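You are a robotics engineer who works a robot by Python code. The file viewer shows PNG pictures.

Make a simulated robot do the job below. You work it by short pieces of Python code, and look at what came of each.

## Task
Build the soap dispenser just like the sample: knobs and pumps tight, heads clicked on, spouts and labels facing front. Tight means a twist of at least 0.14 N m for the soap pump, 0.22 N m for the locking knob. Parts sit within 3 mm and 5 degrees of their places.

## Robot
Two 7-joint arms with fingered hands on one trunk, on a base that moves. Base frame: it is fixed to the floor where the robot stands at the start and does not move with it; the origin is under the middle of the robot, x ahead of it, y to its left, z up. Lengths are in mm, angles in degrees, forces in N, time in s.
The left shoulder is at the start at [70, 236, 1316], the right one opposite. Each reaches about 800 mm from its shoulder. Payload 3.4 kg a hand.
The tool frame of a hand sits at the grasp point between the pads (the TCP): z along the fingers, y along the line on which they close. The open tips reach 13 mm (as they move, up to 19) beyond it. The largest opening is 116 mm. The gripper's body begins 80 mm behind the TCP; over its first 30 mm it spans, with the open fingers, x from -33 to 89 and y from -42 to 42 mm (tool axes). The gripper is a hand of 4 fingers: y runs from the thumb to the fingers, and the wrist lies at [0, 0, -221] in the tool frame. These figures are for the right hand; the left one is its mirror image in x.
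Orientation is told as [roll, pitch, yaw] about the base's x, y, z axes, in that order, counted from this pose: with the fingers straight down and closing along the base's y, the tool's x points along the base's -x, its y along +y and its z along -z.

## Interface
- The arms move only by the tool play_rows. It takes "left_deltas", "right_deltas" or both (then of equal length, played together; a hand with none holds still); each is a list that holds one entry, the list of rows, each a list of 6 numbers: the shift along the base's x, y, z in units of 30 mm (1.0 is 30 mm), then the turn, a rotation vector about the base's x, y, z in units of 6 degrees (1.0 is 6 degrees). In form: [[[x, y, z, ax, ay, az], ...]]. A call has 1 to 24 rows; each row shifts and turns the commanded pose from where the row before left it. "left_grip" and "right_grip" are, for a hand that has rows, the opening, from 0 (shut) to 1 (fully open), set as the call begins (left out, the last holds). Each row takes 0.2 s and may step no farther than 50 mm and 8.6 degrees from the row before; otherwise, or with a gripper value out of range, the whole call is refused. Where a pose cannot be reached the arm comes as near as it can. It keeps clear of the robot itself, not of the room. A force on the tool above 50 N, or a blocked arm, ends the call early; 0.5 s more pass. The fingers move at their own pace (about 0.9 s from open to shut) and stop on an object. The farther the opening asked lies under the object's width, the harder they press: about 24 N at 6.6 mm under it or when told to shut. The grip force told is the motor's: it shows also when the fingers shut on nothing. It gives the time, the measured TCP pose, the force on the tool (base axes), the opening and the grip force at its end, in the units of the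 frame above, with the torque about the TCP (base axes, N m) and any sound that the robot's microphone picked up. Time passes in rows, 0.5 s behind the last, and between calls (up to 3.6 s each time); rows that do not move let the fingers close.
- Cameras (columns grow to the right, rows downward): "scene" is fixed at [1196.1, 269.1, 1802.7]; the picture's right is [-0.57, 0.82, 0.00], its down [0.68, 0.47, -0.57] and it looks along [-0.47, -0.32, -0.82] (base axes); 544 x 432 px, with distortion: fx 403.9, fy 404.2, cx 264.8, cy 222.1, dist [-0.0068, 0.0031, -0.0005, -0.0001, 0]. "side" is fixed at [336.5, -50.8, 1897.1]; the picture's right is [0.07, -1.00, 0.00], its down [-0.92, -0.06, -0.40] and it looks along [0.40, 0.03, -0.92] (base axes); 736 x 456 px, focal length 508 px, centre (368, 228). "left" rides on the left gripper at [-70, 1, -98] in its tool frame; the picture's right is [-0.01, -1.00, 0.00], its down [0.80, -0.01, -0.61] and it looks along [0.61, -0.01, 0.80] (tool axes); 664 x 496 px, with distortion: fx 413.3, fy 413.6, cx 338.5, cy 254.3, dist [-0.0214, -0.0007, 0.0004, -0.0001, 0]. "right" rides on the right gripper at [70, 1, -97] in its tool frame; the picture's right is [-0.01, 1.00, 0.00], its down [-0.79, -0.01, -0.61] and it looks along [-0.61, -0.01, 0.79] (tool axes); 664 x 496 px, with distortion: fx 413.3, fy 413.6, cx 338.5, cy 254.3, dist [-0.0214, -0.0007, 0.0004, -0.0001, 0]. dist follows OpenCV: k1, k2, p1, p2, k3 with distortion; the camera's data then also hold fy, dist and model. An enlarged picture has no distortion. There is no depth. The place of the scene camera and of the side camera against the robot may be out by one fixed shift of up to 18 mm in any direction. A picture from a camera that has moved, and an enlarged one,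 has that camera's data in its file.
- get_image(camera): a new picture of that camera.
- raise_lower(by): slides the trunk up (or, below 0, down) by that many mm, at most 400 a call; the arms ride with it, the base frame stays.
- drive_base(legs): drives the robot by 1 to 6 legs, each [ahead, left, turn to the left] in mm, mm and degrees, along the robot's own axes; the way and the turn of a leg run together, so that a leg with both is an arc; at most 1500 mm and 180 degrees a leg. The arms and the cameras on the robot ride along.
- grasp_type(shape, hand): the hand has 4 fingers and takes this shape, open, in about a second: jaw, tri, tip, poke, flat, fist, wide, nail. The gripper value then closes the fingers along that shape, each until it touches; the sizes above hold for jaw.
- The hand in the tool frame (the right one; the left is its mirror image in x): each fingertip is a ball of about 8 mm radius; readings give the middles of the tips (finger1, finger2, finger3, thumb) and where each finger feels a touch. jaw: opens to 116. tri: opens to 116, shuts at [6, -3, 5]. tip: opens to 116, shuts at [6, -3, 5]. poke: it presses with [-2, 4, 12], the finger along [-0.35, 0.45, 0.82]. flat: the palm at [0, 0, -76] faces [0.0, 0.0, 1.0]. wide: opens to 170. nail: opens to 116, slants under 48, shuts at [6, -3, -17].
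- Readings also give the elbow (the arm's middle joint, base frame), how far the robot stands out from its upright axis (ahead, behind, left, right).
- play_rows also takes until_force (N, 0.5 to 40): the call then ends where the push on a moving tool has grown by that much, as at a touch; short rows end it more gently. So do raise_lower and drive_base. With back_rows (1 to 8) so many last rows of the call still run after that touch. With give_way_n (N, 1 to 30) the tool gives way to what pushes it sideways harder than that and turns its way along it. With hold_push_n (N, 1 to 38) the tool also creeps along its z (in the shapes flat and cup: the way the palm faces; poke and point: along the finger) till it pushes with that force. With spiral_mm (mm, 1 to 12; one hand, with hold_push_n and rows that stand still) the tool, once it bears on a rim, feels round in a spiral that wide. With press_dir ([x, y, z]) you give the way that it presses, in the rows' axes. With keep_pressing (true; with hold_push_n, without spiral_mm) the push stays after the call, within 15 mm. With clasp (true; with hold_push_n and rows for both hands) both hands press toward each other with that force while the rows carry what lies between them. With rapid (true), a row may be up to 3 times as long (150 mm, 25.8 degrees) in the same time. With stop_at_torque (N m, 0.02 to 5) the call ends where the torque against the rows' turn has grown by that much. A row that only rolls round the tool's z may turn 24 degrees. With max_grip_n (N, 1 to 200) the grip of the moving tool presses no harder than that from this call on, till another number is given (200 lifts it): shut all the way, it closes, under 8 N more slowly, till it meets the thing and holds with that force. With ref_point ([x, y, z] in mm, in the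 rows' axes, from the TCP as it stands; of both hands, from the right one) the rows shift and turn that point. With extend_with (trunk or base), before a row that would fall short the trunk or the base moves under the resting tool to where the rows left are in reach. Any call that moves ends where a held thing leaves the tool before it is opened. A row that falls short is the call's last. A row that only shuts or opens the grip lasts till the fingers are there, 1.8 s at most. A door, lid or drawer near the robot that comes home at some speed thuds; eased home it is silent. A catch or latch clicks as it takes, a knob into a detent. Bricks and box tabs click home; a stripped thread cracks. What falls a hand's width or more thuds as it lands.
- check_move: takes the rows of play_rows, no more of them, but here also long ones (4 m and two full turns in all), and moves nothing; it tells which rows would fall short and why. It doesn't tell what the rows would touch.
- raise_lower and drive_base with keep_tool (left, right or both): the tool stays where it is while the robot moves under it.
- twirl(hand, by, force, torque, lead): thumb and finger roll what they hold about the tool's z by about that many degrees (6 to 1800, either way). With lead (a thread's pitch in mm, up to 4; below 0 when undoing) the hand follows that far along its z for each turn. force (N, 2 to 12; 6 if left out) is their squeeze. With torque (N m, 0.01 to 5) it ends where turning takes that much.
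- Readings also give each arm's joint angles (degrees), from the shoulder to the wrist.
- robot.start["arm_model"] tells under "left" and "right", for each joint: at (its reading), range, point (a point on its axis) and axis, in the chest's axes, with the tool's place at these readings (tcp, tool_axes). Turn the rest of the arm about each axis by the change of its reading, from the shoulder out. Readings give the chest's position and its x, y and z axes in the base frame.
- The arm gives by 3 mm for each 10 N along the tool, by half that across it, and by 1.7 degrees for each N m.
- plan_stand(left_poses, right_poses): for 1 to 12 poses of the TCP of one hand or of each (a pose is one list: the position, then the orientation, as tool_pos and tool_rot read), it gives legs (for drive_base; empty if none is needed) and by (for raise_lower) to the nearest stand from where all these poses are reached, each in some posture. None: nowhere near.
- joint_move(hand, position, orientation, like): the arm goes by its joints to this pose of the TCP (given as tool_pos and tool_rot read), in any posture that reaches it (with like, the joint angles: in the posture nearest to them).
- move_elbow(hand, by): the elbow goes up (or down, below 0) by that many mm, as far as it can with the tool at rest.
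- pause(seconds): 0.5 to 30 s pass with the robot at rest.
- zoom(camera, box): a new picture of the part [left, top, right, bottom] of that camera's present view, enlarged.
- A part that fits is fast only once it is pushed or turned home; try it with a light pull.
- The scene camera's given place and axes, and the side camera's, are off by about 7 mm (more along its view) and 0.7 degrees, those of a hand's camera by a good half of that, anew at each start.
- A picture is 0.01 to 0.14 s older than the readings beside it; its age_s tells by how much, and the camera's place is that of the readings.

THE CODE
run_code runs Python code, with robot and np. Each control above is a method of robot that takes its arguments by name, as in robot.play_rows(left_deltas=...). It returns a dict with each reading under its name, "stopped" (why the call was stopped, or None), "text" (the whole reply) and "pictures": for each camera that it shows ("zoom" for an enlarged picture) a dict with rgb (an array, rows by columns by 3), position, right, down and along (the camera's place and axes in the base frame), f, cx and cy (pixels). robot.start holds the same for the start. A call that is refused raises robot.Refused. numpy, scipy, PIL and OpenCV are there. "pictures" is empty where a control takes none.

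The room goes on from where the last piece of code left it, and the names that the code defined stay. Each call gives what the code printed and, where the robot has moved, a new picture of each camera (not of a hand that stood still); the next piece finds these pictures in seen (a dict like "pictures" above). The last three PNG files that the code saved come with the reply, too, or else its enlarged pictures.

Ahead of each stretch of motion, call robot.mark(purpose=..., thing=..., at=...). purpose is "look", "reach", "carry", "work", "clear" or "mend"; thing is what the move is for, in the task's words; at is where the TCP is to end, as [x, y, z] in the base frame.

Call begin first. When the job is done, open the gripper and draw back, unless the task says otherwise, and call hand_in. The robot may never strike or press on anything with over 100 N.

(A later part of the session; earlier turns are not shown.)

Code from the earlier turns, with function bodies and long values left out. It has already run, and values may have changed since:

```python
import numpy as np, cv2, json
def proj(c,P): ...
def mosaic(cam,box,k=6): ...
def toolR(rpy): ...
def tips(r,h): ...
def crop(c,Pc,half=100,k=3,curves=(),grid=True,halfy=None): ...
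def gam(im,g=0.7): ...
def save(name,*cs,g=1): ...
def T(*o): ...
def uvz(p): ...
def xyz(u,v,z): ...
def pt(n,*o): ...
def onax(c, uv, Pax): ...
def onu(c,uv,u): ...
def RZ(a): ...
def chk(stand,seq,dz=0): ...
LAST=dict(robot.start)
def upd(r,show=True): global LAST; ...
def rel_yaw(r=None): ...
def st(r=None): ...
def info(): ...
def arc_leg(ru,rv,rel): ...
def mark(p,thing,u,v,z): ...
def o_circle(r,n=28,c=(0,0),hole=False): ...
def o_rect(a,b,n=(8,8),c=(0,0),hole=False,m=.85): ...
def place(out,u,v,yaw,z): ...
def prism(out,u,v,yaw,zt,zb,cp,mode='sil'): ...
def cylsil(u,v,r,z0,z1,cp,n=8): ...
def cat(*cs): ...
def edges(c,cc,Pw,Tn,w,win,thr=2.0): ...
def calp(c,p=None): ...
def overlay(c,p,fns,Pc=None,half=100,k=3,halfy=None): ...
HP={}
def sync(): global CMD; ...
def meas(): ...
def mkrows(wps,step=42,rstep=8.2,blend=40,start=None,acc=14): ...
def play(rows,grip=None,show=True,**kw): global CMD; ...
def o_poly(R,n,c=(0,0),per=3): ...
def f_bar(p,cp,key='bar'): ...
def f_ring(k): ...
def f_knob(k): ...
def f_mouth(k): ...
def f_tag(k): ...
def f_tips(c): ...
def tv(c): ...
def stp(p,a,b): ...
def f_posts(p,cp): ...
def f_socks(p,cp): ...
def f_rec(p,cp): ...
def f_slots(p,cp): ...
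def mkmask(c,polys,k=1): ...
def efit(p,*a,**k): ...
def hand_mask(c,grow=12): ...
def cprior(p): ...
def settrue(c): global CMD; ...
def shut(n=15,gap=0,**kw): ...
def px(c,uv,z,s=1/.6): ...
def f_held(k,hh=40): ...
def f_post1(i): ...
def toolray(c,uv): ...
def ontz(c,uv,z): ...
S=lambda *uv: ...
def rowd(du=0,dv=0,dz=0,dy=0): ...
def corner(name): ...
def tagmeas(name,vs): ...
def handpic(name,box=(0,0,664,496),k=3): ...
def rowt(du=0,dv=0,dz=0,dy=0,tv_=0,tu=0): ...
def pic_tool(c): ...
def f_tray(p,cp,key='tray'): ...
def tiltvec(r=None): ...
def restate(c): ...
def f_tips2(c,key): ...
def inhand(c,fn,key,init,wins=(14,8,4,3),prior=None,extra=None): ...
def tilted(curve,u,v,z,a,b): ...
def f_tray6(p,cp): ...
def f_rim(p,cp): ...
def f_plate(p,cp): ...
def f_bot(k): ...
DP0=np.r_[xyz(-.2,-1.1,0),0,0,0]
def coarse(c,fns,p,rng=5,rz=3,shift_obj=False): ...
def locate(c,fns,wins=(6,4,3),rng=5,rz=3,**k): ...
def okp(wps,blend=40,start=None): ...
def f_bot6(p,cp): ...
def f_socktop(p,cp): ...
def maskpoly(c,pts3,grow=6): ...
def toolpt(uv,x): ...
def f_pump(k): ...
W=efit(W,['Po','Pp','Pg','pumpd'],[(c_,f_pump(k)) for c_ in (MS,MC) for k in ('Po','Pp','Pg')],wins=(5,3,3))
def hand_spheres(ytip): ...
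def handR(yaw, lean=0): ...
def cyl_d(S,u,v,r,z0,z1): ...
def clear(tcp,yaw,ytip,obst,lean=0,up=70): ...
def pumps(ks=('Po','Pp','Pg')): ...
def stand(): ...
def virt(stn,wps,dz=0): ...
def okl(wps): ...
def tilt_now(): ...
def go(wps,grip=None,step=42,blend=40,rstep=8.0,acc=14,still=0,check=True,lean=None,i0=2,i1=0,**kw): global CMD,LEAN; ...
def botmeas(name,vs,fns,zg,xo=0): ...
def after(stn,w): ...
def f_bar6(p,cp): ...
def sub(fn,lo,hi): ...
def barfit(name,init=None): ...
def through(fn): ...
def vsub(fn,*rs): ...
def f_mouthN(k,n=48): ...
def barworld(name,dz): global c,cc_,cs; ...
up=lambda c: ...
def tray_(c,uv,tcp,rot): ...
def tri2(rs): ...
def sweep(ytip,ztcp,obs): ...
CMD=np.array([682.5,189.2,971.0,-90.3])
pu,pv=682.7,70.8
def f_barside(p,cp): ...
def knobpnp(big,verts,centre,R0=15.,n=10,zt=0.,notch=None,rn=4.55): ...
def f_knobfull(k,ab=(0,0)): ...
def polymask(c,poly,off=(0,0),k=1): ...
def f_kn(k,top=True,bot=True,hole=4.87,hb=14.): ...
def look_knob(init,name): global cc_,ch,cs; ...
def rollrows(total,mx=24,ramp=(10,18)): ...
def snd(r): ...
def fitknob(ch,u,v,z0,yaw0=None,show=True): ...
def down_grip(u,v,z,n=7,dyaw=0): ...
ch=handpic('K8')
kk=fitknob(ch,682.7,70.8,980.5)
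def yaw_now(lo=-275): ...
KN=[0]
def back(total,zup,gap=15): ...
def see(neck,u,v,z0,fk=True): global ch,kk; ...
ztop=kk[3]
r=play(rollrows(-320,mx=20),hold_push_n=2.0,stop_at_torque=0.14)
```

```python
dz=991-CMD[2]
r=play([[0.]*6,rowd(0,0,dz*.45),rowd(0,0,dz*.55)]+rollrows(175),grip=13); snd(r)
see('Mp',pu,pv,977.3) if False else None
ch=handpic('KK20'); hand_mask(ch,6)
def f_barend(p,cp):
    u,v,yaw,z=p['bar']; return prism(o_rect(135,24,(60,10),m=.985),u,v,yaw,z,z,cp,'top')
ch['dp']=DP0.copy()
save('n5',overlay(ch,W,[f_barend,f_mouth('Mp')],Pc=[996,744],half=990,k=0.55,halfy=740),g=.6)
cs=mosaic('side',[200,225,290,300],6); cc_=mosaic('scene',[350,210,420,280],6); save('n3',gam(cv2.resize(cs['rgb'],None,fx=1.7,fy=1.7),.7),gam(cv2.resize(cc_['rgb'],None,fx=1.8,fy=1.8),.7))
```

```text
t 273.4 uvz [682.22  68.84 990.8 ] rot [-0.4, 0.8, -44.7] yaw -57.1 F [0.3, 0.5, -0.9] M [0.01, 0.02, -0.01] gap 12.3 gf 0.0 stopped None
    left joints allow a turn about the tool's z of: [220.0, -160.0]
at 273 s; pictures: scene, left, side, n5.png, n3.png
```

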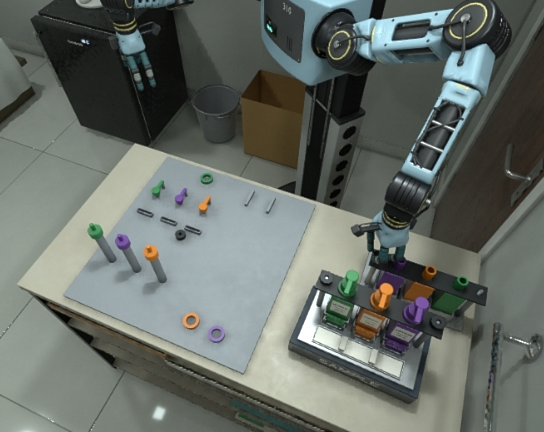

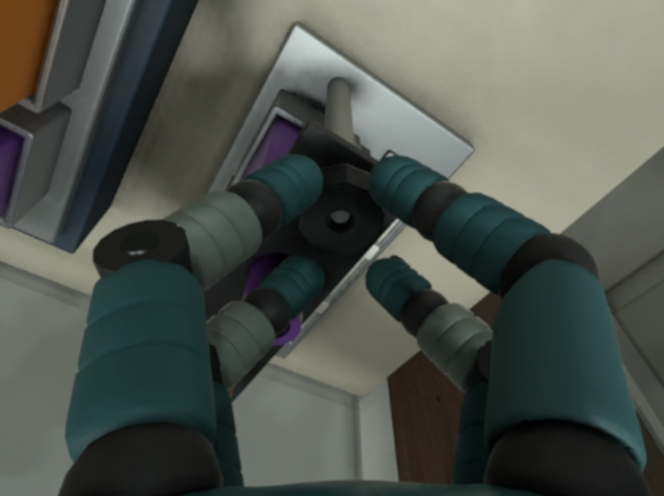

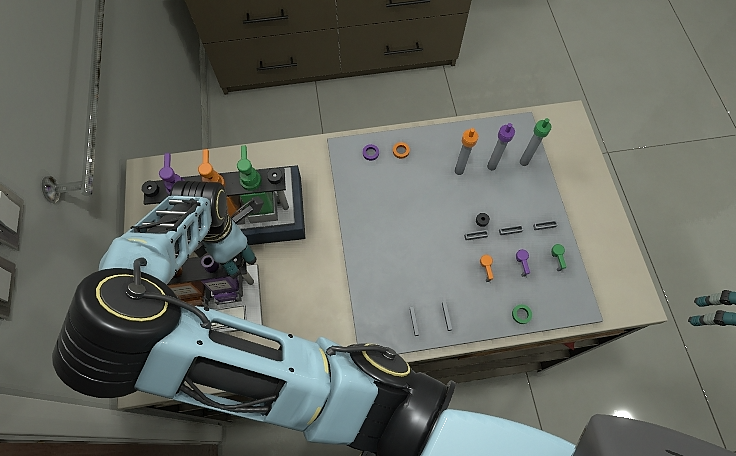

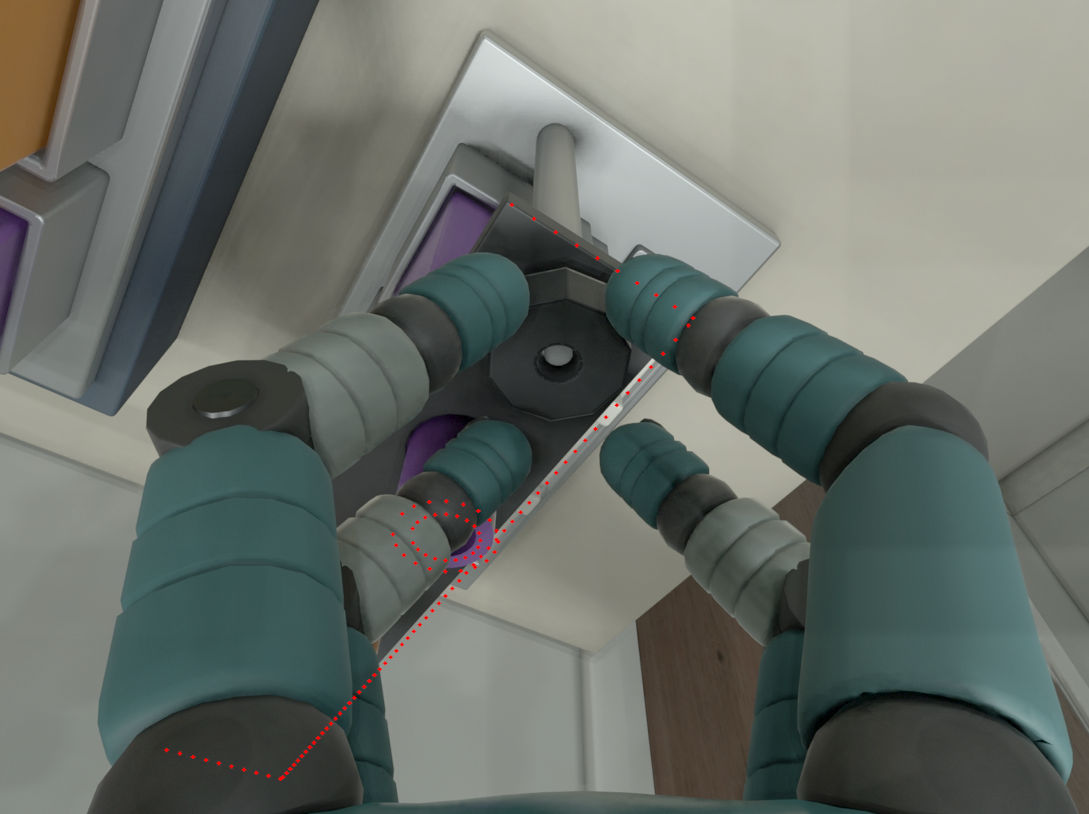

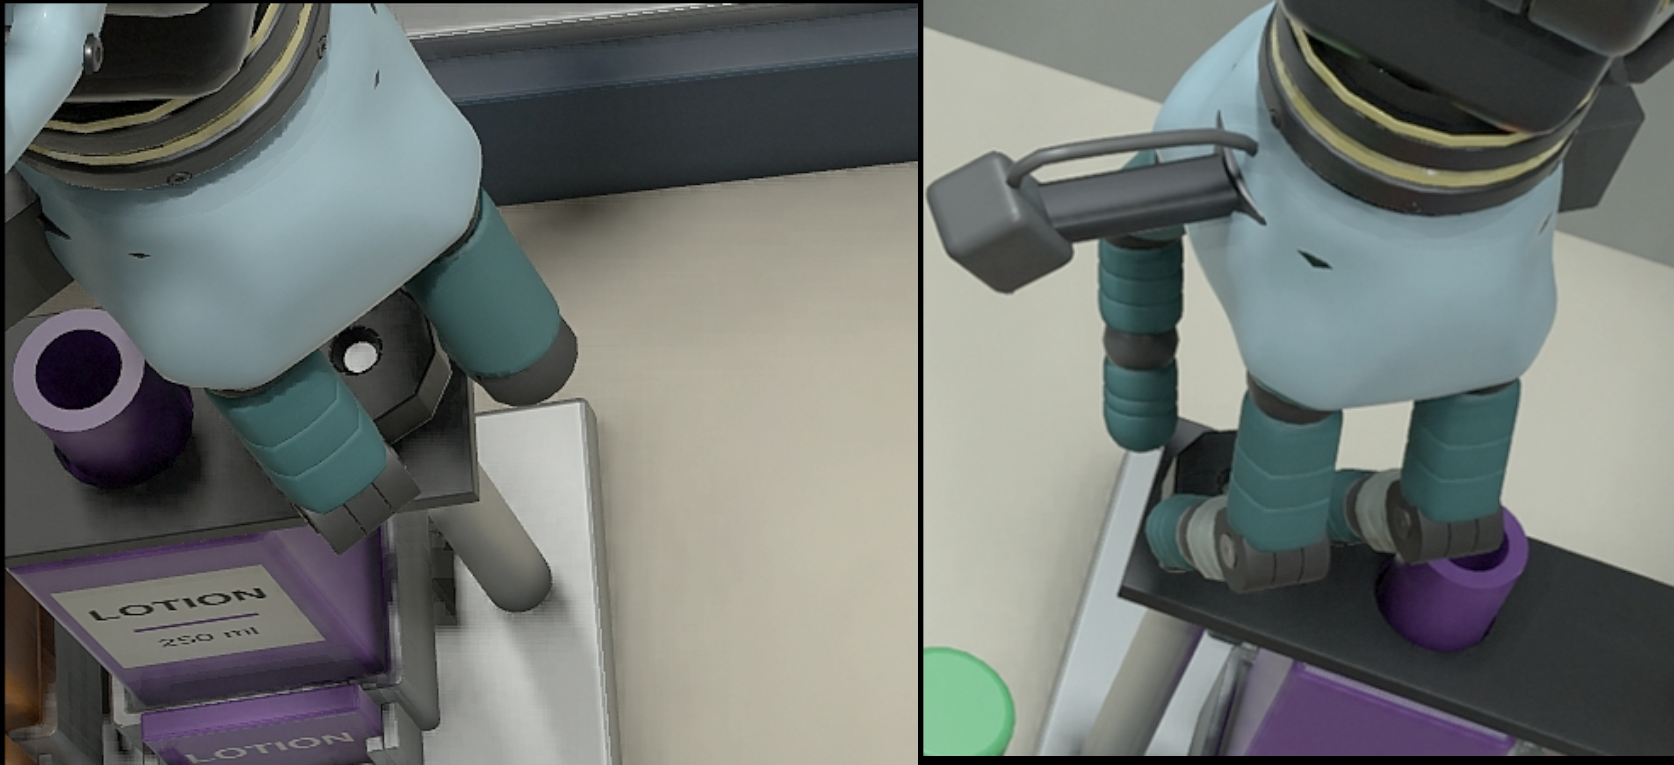

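```python
def seeknob(ch,u,v,z0,extra=(),zsig=.5):
    c=dict(ch); c['rgb']=cv2.GaussianBlur(gam(ch['rgb'],.5),(0,0),1.0); best=None; k='dp_'+c['id']; fn=f_kn('kk',bot=False,hole=4.4)
    for y0 in (0,6,12,18,24,30):
        p=dict(W); p['kk']=np.array([u,v,y0,z0,0,0.]); c['dp']=DP0.copy()
        d=coarse(c,[fn],p,5,1.5); p[k]=DP0.copy(); p[k][:3]-=xyz(*d)
        q=efit(p,['kk',k],[(c,fn)]+[(c,f) for f in extra],wins=(7,4,3),prior=lambda p:[p['kk'][4:]/.1,(p['kk'][:2]-[u,v])/.1,(p['kk'][3:4]-z0)/zsig,p[k]/np.array([3,3,3,.15,.15,.15])],thr=.6,verbose=False)
        cc=calp(c,q); P3=fn(q,cc['position']); t,n,ok=edges(c,cc,*P3,3,.6); e=np.abs(np.einsum('ij,ij->i',proj(cc,P3[0])-t,n))
        sc=np.sum(((ok>0)&(e<1))[:60])*2+np.sum(((ok>0)&(e<1))[60:])*.3
        if best is None or sc>best[0]: best=(sc,q)
    q=best[1]; ch['dp']=q[k].copy(); c['dp']=q[k].copy(); settrue(ch); print('knob',q['kk'],best[0],'true TCP',CMD,'read',meas())
    save('n4',overlay(c,q,[fn],half=200,k=2.2,halfy=160)); return q['kk']
kk=seeknob(ch,pu,pv,977.4)
print(tilt_now(),uvz(np.array(LAST['left_elbow'])),LAST['left_joint angles'])
t=robot.get_image(camera='left'); print(t.keys())
```

```text
knob [682.7   70.8    9.91 977.41  -0.     0.  ] 52.6 true TCP [682.32  69.76 990.1  -57.11] read [682.22  68.84 990.8  -57.08]
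[-0.4  0.8] [ 450.81   89.22 1411.2 ] [31.2, 130.4, -77.6, 110.4, 117.2, -47.5, 44.6]
dict_keys(['stopped', 'text', 'taken', 'pictures'])
at 273 s; pictures: n4.png
```

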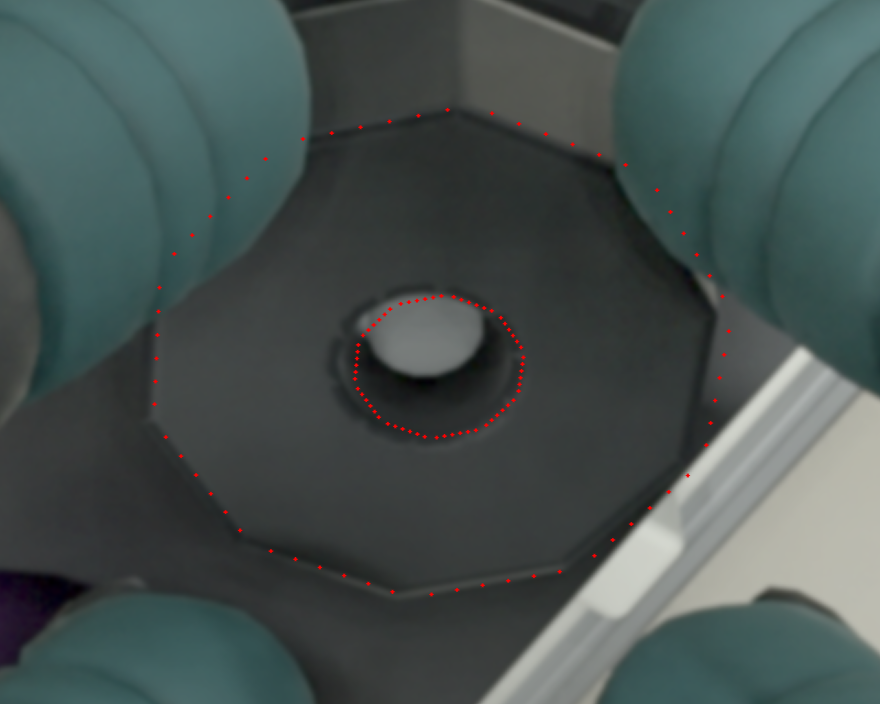

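```python
def pairpos(u,v,yaw,side=1,off=19):
    a=np.radians(yaw+180); return np.array([u,v])-side*off*np.array([np.cos(a),np.sin(a)])
CMD[:2]+=-0.6*np.array([np.cos(np.radians(33)),np.sin(np.radians(33))])
yw=-62.; tp=pairpos(pu,pv-.5,yw)
mark('work','locking knob',tp[0],tp[1],977)
r=go([(tp[0],tp[1],991,yw),(tp[0],tp[1],976.8,yw)],grip=40,blend=8,acc=5,step=8,i0=0,i1=2)
print(r['left_fingertips'],r.get('left_touch'))
r=shut(24); print(r.get('left_touch'))
ch=handpic('KK21'); save('n5',crop(ch,[1030,800],500,1,halfy=400),g=.5)
```

```text
t 274.9 uvz [692.82  53.2  977.6 ] rot [0.2, -0.2, -49.4] yaw -61.8 F [-1.0, -0.3, -0.8] M [0.0, -0.01, 0.01] gap 39.4 gf 0.1 stopped None
    left joints allow a turn about the tool's z of: [220.0, -160.0]
    rows 5 meas-cmd [ 1.2  -0.32  0.8   0.22] tilt [ 0.2 -0.2]
[[-18.9, 28.0, 5.1], [18.3, 27.9, 4.9], [18.7, -28.2, 4.9], [-18.9, -27.7, 5.2]] None
t 280.0 uvz [693.33  53.19 977.1 ] rot [0.2, -0.2, -49.6] yaw -62.0 F [1.3, 0.0, -0.6] M [0.0, 0.01, -0.09] gap 9.7 gf 24.6 stopped None
    left_mean force: [0.9, -0.01, -0.72] | left_touch: [-, [18.8, 14.5, 3.7], [17.6, -15.0, 3.9], -] | left joints allow a turn about the tool's z of: [220.0, -160.0]
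    tips [[-18.4, 4.2, 2.4], [19.8, 18.8, 4.0], [18.5, -19.8, 4.4], [-18.5, -4.9, 3.1]]
[None, [18.8, 14.5, 3.7], [17.6, -15.0, 3.9], None]
at 286 s; pictures: scene, left, side, n5.png
```

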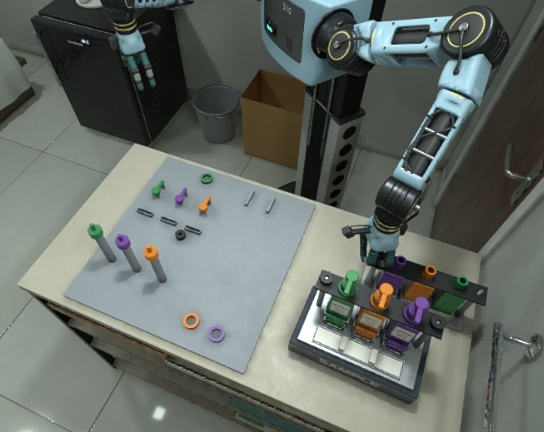

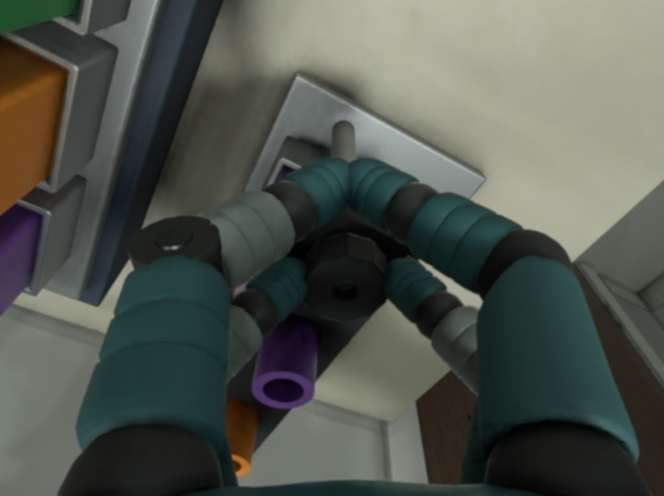

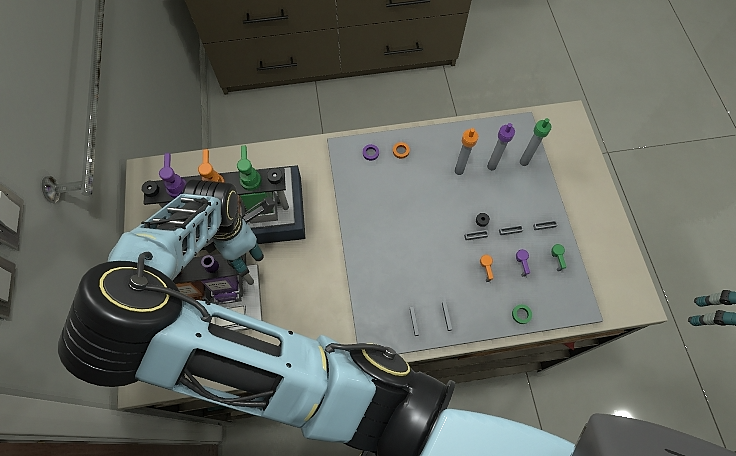

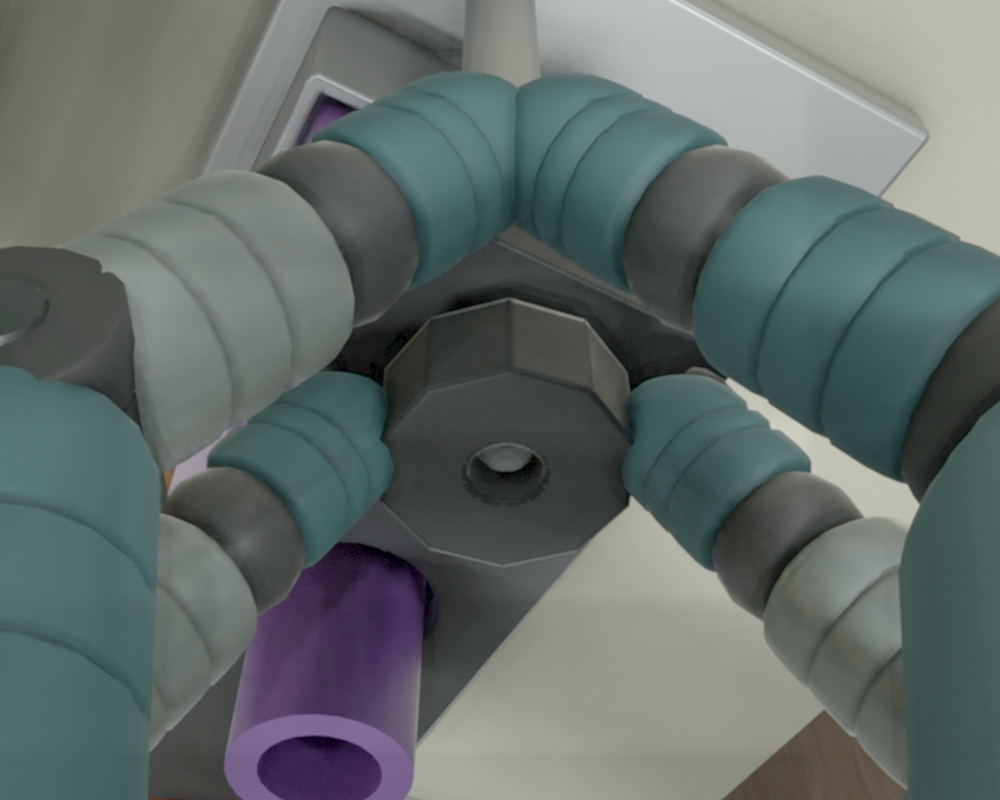

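```python
def axis_torque(r,ref):
    F=np.array(r.get('left_mean force',r['left_contact_force']),float); M=np.array(r['left_wrist_torque'],float)
    return M[2]+np.cross(-np.array(ref)/1000,F)[2]
def twist(deg,step,side=1,tq=None,off=19,still=2):
    global CMD
    R=toolR(LAST['left_tool_rot']); ref=R[:,0]*side*off; n=int(np.ceil(abs(deg)/step)); y0=rel_yaw()
    kw={} if tq is None else dict(stop_at_torque=tq)
    c0=CMD.copy()
    r=play([[0,0,0,0,0,deg/n/6]]*n+[[0.]*6]*still,ref_point=[float(a) for a in ref],**kw); snd(r)
    R=toolR(LAST['left_tool_rot']); ref2=R[:,0]*side*off
    CMD=np.r_[c0[:3]+uvz(ref-ref2),c0[3]+(rel_yaw()-y0+180)%360-180]
    print('    turned %.1f  axis torque %.3f'%((rel_yaw()-y0+180)%360-180,axis_torque(r,ref2)),r['left_fingertips'],r.get('left_touch')); return r
def knobyaw(name):
    global ch
    ch=handpic(name); return ch
r=twist(-16,4,tq=0.24)
ch=handpic('KK22'); save('n5',crop(ch,[1030,850],300,1.6,halfy=250),g=.5)
```

```text
t 289.9 uvz [688.73  51.85 975.9 ] rot [0.1, -0.5, -63.8] yaw -76.2 F [-0.3, 0.5, -0.5] M [0.01, 0.04, 0.21] gap 9.6 gf 23.6 stopped stopped in row 5 (left hand): the torque grew by the amount asked; the commanded pose is now the measured one
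    left_touch: [-, [18.0, 13.9, 4.1], [18.9, -15.5, 3.5], -] | left joints allow a turn about the tool's z of: [200.0, -170.0] | stopped in row 5 (left hand): the torque grew by the amount asked; the commanded pose is now the measured one
    turned -14.2  axis torque 0.209 [[-18.4, 4.2, 2.4], [19.8, 18.8, 4.0], [18.5, -19.8, 4.4], [-18.5, -4.9, 3.1]] [None, [18.0, 13.9, 4.1], [18.9, -15.5, 3.5], None]
at 296 s; pictures: scene, left, side, n5.png
```

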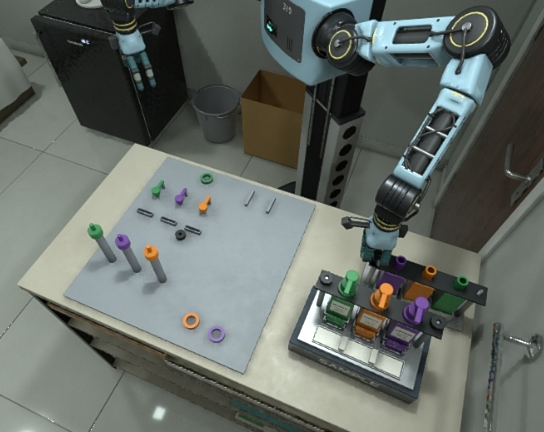

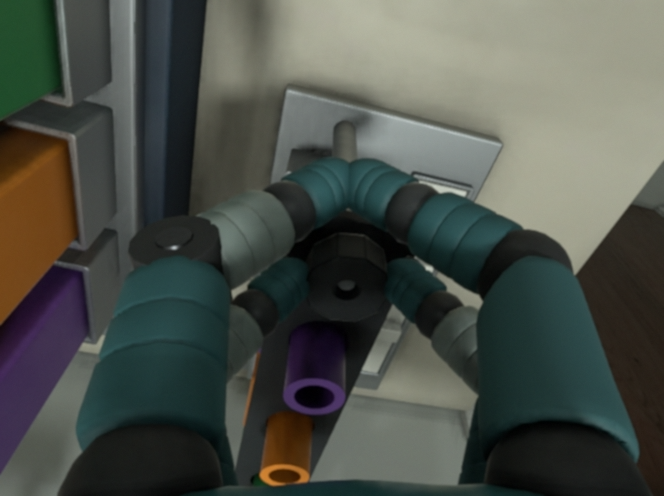

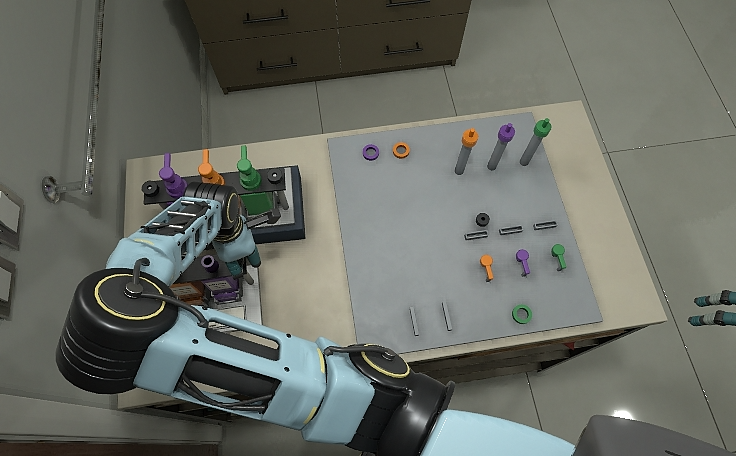

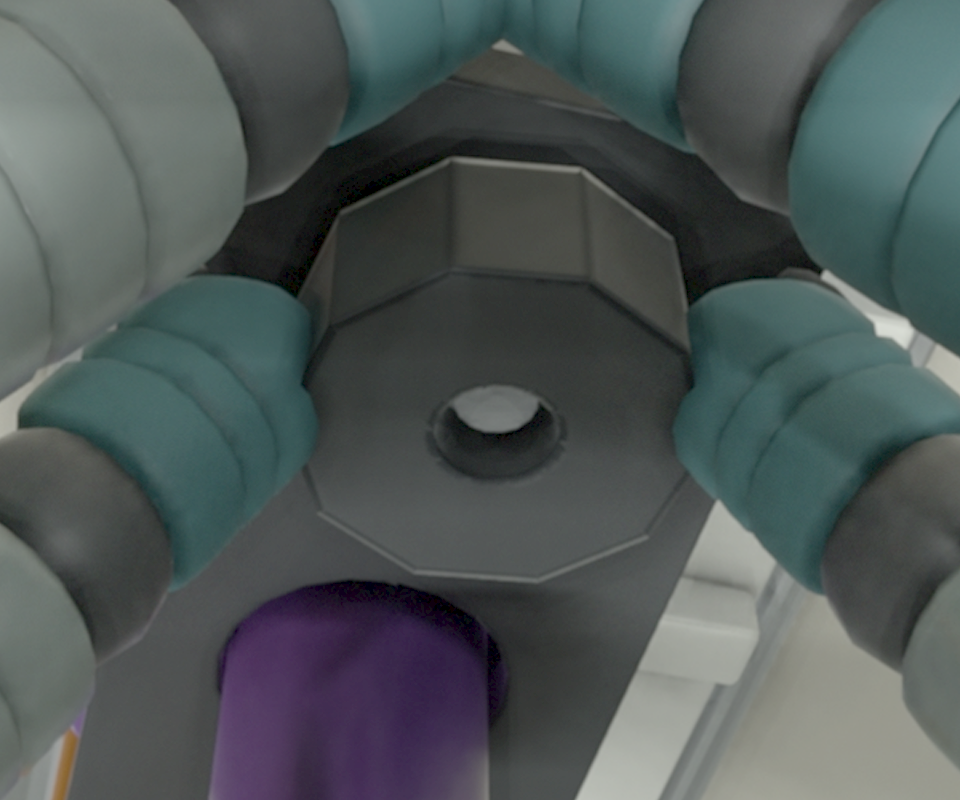

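```python
def vyaw(c,u,v,z0,yaws=(0,6,12,18,24,30),show=None):
    hand_mask(c,2)
    cc0=dict(c); cc0['rgb']=cv2.GaussianBlur(gam(c['rgb'],.5),(0,0),1.0); best=None; k='dp_'+c['id']; fn=f_kn('kk',bot=True,hole=0,hb=11.6)
    for y0 in yaws:
        p=dict(W); p['kk']=np.array([u,v,y0,z0,0,0.]); cc0['dp']=DP0.copy()
        d=coarse(cc0,[fn],p,4,1.5); p[k]=DP0.copy(); p[k][:3]-=xyz(*d)
        q=efit(p,['kk',k],[(cc0,fn)],wins=(7,4,3),prior=lambda p:[p['kk'][4:]/.1,(p['kk'][:2]-[u,v])/.1,(p['kk'][3:4]-z0)/.1,p[k]/np.array([3,3,3,.05,.05,.05])],thr=.6,verbose=False)
        cc=calp(cc0,q); P3=fn(q,cc['position']); t,n,ok=edges(cc0,cc,*P3,3,.6); e=np.abs(np.einsum('ij,ij->i',proj(cc,P3[0])-t,n))
        sc=np.sum((ok>0)&(e<1))
        if best is None or sc>best[0]: best=(sc,q)
    q=best[1]; c['dp']=q[k].copy(); cc0['dp']=c['dp']; print(c['id'],'vertex yaw %.1f'%(q['kk'][2]%36),'score',best[0],'TCP',uvz(c['tcp']+c['dp'][:3]),'hand yaw %.1f'%rel_yaw(c['state']))
    return overlay(cc0,q,[fn],half=170,k=1.8,halfy=170)
save('n4',*[vyaw(HP[n],pu,pv,977.) for n in ('KK20','KK21','KK22')])
L=[]
for i in range(3):
    r=upd(robot.pause(seconds=.5),False); L.append(axis_torque(r,toolR(LAST['left_tool_rot'])[:,0]*19)); print(r['left_wrist_torque'],r['left_mean force'],r['left_grasp_force'],r['left_fingertips'])
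print(L)
```

```text
KK20 vertex yaw 9.6 score 33 TCP [681.45  71.27 987.48] hand yaw -57.1
KK21 vertex yaw 8.7 score 37 TCP [691.26  55.22 974.94] hand yaw -62.1
KK22 vertex yaw 8.3 score 40 TCP [687.23  54.58 973.82] hand yaw -76.3
[-0.03, 0.03, 0.23] [-1.45, 0.92, -0.69] 23.9 [[-18.4, 4.2, 2.4], [19.8, 18.8, 4.0], [18.5, -19.8, 4.4], [-18.5, -4.9, 3.1]]
[-0.03, -0.02, 0.23] [-1.24, 0.57, -0.61] 24.2 [[-18.4, 4.2, 2.4], [19.8, 18.8, 4.0], [18.5, -19.8, 4.4], [-18.5, -4.9, 3.1]]
[0.02, 0.01, 0.21] [-1.31, 0.71, -0.73] 24.0 [[-18.4, 4.2, 2.4], [19.8, 18.8, 4.0], [18.5, -19.8, 4.4], [-18.5, -4.9, 3.1]]
[np.float64(0.2129987016042703), np.float64(0.21364272405487048), np.float64(0.19362377671311384)]
at 300 s; pictures: scene, side, n4.png
```

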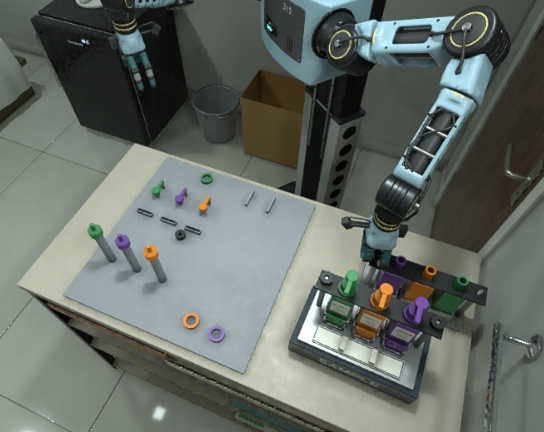

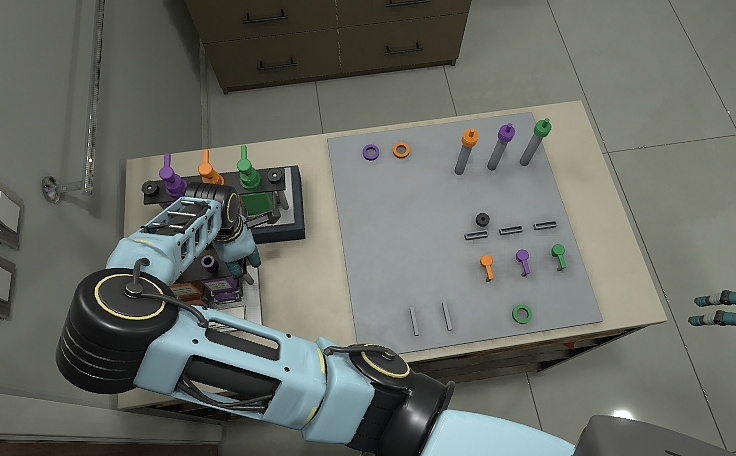

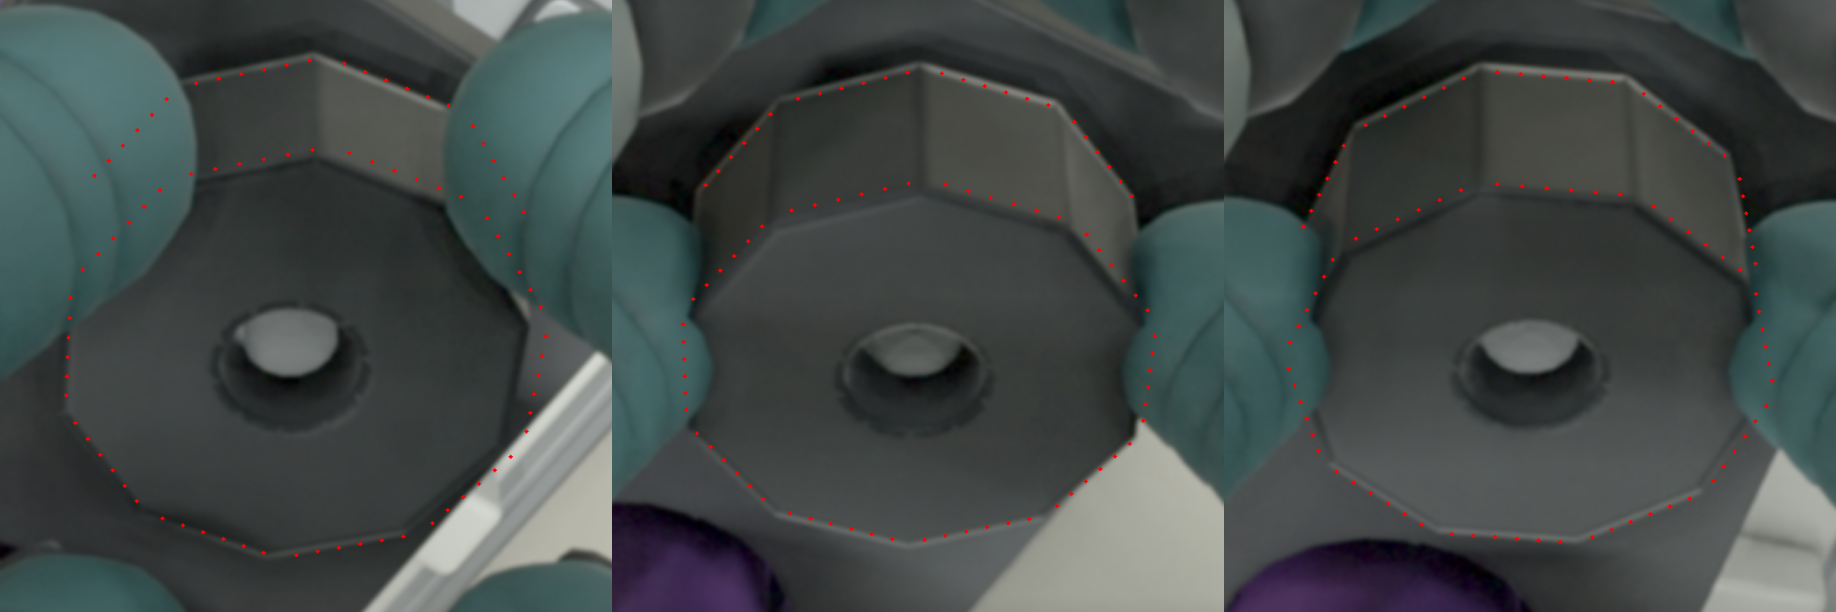

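```python
r=play([[0.]*6]*3,grip=0,max_grip_n=200)
print(r['left_fingertips'],r.get('left_touch'),axis_torque(r,toolR(LAST['left_tool_rot'])[:,0]*19))
ch=handpic('KK23'); save('n5',crop(HP['KK22'],[1030,800],330,1.4,halfy=300),crop(ch,[1030,800],330,1.4,halfy=300),g=.5)
```

```text
t 302.4 uvz [688.81  51.73 975.9 ] rot [0.1, -0.5, -63.8] yaw -76.2 F [-0.9, 1.0, -0.8] M [-0.01, 0.04, 0.23] gap 9.6 gf 24.2 stopped None
    left_mean force: [-1.59, 0.57, -0.58] | left_touch: [-, [18.0, 13.5, 3.9], [18.7, -14.9, 4.5], -] | left joints allow a turn about the tool's z of: [200.0, -170.0]
[[-18.4, 4.2, 2.4], [19.8, 18.8, 4.0], [18.5, -19.8, 4.4], [-18.5, -4.9, 3.1]] [None, [18.0, 13.5, 3.9], [18.7, -14.9, 4.5], None] 0.20767618309278446
at 309 s; pictures: scene, side, n5.png
```

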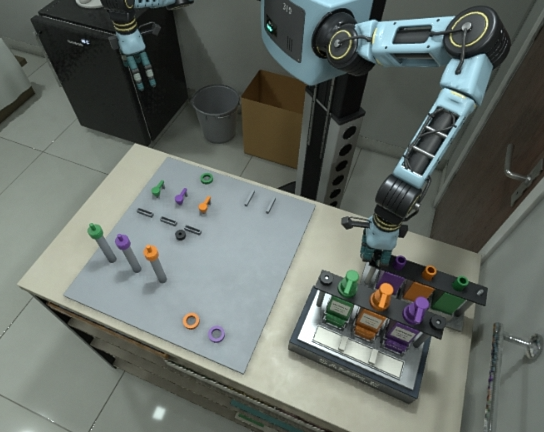

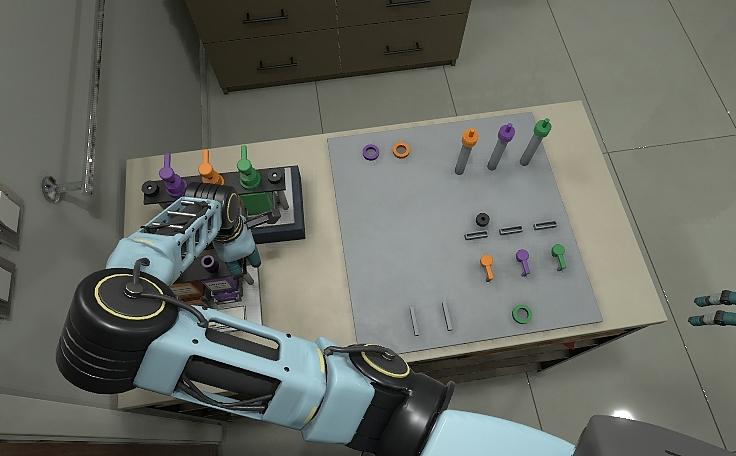

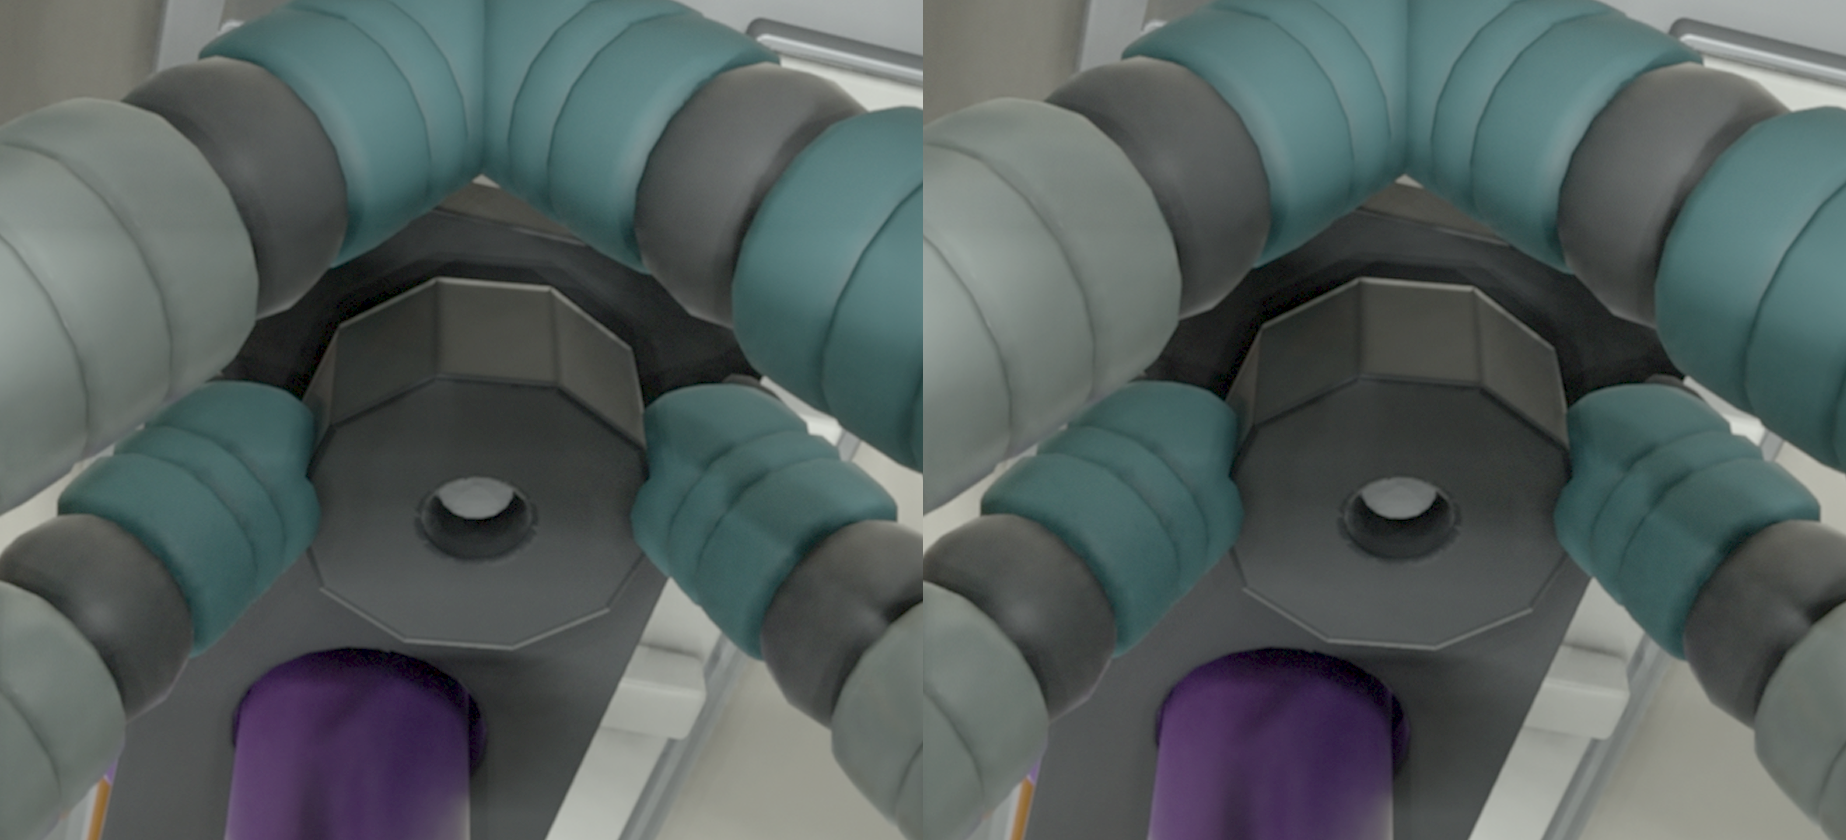

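```python
r=twist(-5,2.5,still=1)
ch=handpic('KK24'); save('n5',vyaw(ch,pu,pv,977.,yaws=(0,4,8,32)))
```

```text
t 311.6 uvz [688.91  50.78 975.8 ] rot [0.1, -0.3, -68.4] yaw -80.8 F [0.1, 1.2, 0.1] M [0.02, -0.01, 0.3] gap 9.7 gf 24.1 stopped None
    left_touch: [-, [18.0, 14.0, 3.4], [19.2, -14.1, 4.6], -] | left joints allow a turn about the tool's z of: [200.0, -180.0]
    turned -4.6  axis torque 0.310 [[-18.4, 4.2, 2.4], [19.8, 18.8, 4.0], [18.5, -19.8, 4.4], [-18.5, -4.9, 3.1]] [None, [18.0, 14.0, 3.4], [19.2, -14.1, 4.6], None]
KK24 vertex yaw 7.7 score 44 TCP [685.95  53.71 974.09] hand yaw -80.9
at 318 s; pictures: scene, left, side, n5.png
```

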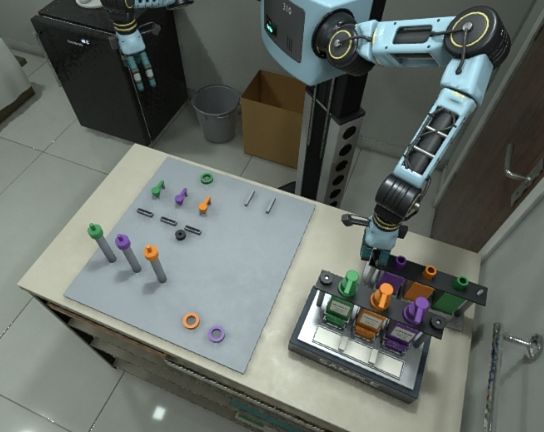

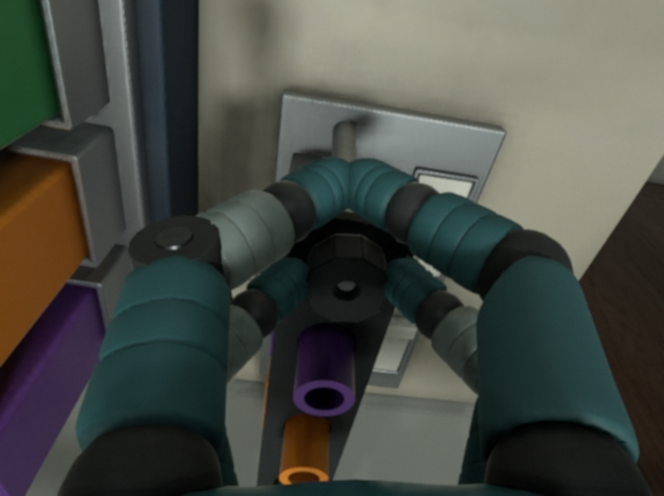

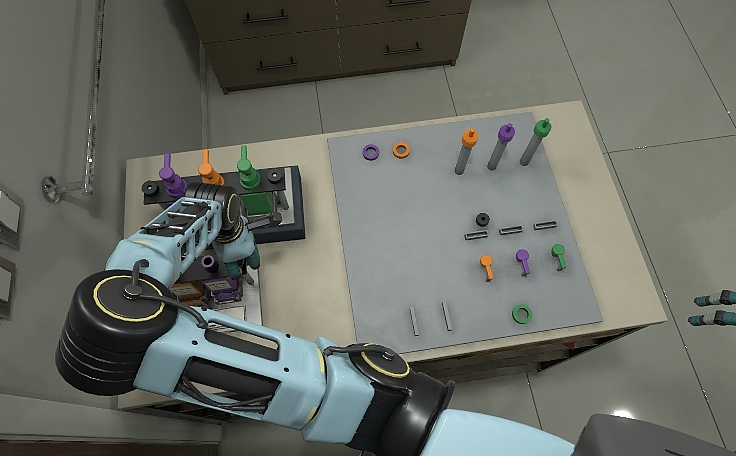

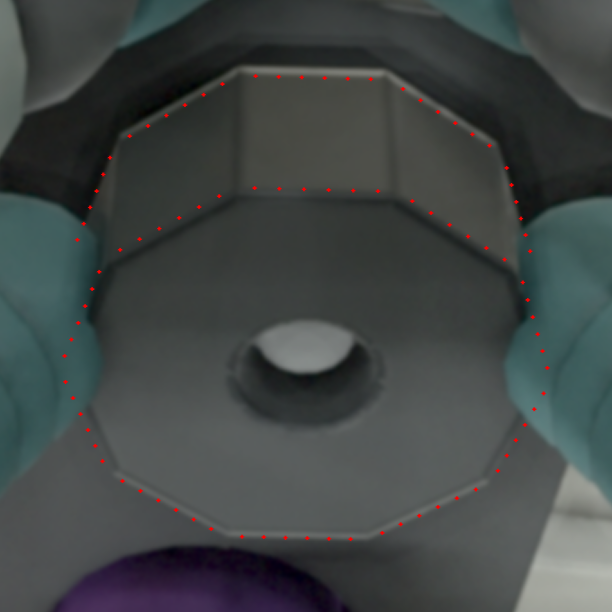

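```python
sync(); ku,kv=W['k2'][:2]
mark('clear','locking knob',690,45,1008)
r=play([[0.]*6],grip=38,max_grip_n=8); sync(); print(r['left_fingertips'])
wps=[(690,46,1006,-81),(705,-110,1005,-88),(735,-350,950,-96.7),(ku,kv,908,-96.7),(ku,kv,874,-96.7)]
print(okp(wps))
mark('reach','locking knob',ku,kv,847)
r=go(wps,still=1)
ch=handpic('KB1'); hand_mask(ch); kk=seeknob(ch,ku,kv,847.3,zsig=.1)
print(LAST['left_joint angles'],uvz(np.array(LAST['left_elbow'])))
cs=mosaic('side',[200,225,290,300],6); cc_=mosaic('scene',[350,220,420,280],6)
p=dict(W); p['ka']=np.array([pu,pv,7.7,977.,0,0])
q=efit(p,['ka'],[(cs,f_kn('ka',hole=0,hb=11.6)),(cc_,f_kn('ka',hole=0,hb=11.6))],wins=(6,4,3),thr=1,prior=lambda p:[p['ka'][4:]/1]); print(q['ka'])
save('n3',overlay(cs,q,[f_kn('ka',hole=0,hb=11.6)],half=90,k=4),overlay(cc_,q,[f_kn('ka',hole=0,hb=11.6)],half=90,k=4),g=.6)
```

```text
t 318.9 uvz [685.95  50.82 978.2 ] rot [0.1, -0.5, -68.9] yaw -81.3 F [0.2, -0.5, -0.1] M [-0.01, 0.0, -0.01] gap 39.2 gf 0.1 stopped None
    left_mean force: [0.47, 0.38, -0.01] | left joints allow a turn about the tool's z of: [200.0, -180.0]
[[-19.7, 25.5, 3.8], [19.0, 26.6, 4.1], [18.9, -26.6, 3.7], [-19.6, -26.1, 4.2]]
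every row is in reach
t 323.4 uvz [ 746.02 -456.76  872.4 ] rot [0.4, 0.0, -84.5] yaw -96.9 F [0.1, 0.5, -0.5] M [0.02, 0.02, 0.02] gap 38.8 gf 0.0 stopped None
    left joints allow a turn about the tool's z of: [230.0, -150.0]
    rows 17 meas-cmd [-0.04  0.9  -1.6  -0.18] tilt [ 0.4 -0. ]
knob [ 746.06 -457.66   10.97  847.3    -0.      0.  ] 109.5 true TCP [ 746.09 -456.75  873.27  -97.07] read [ 746.02 -456.76  872.4   -96.88]
[49.0, 24.6, -49.9, 63.9, 48.6, -89.0, 57.4] [ 591.46 -191.66 1120.3 ]
fit [(77, 0.77), (86, 0.66)]
[682.02  70.67   4.41 977.56  -0.85  -0.19]
at 323 s; pictures: scene, left, side, n4.png, n3.png
```

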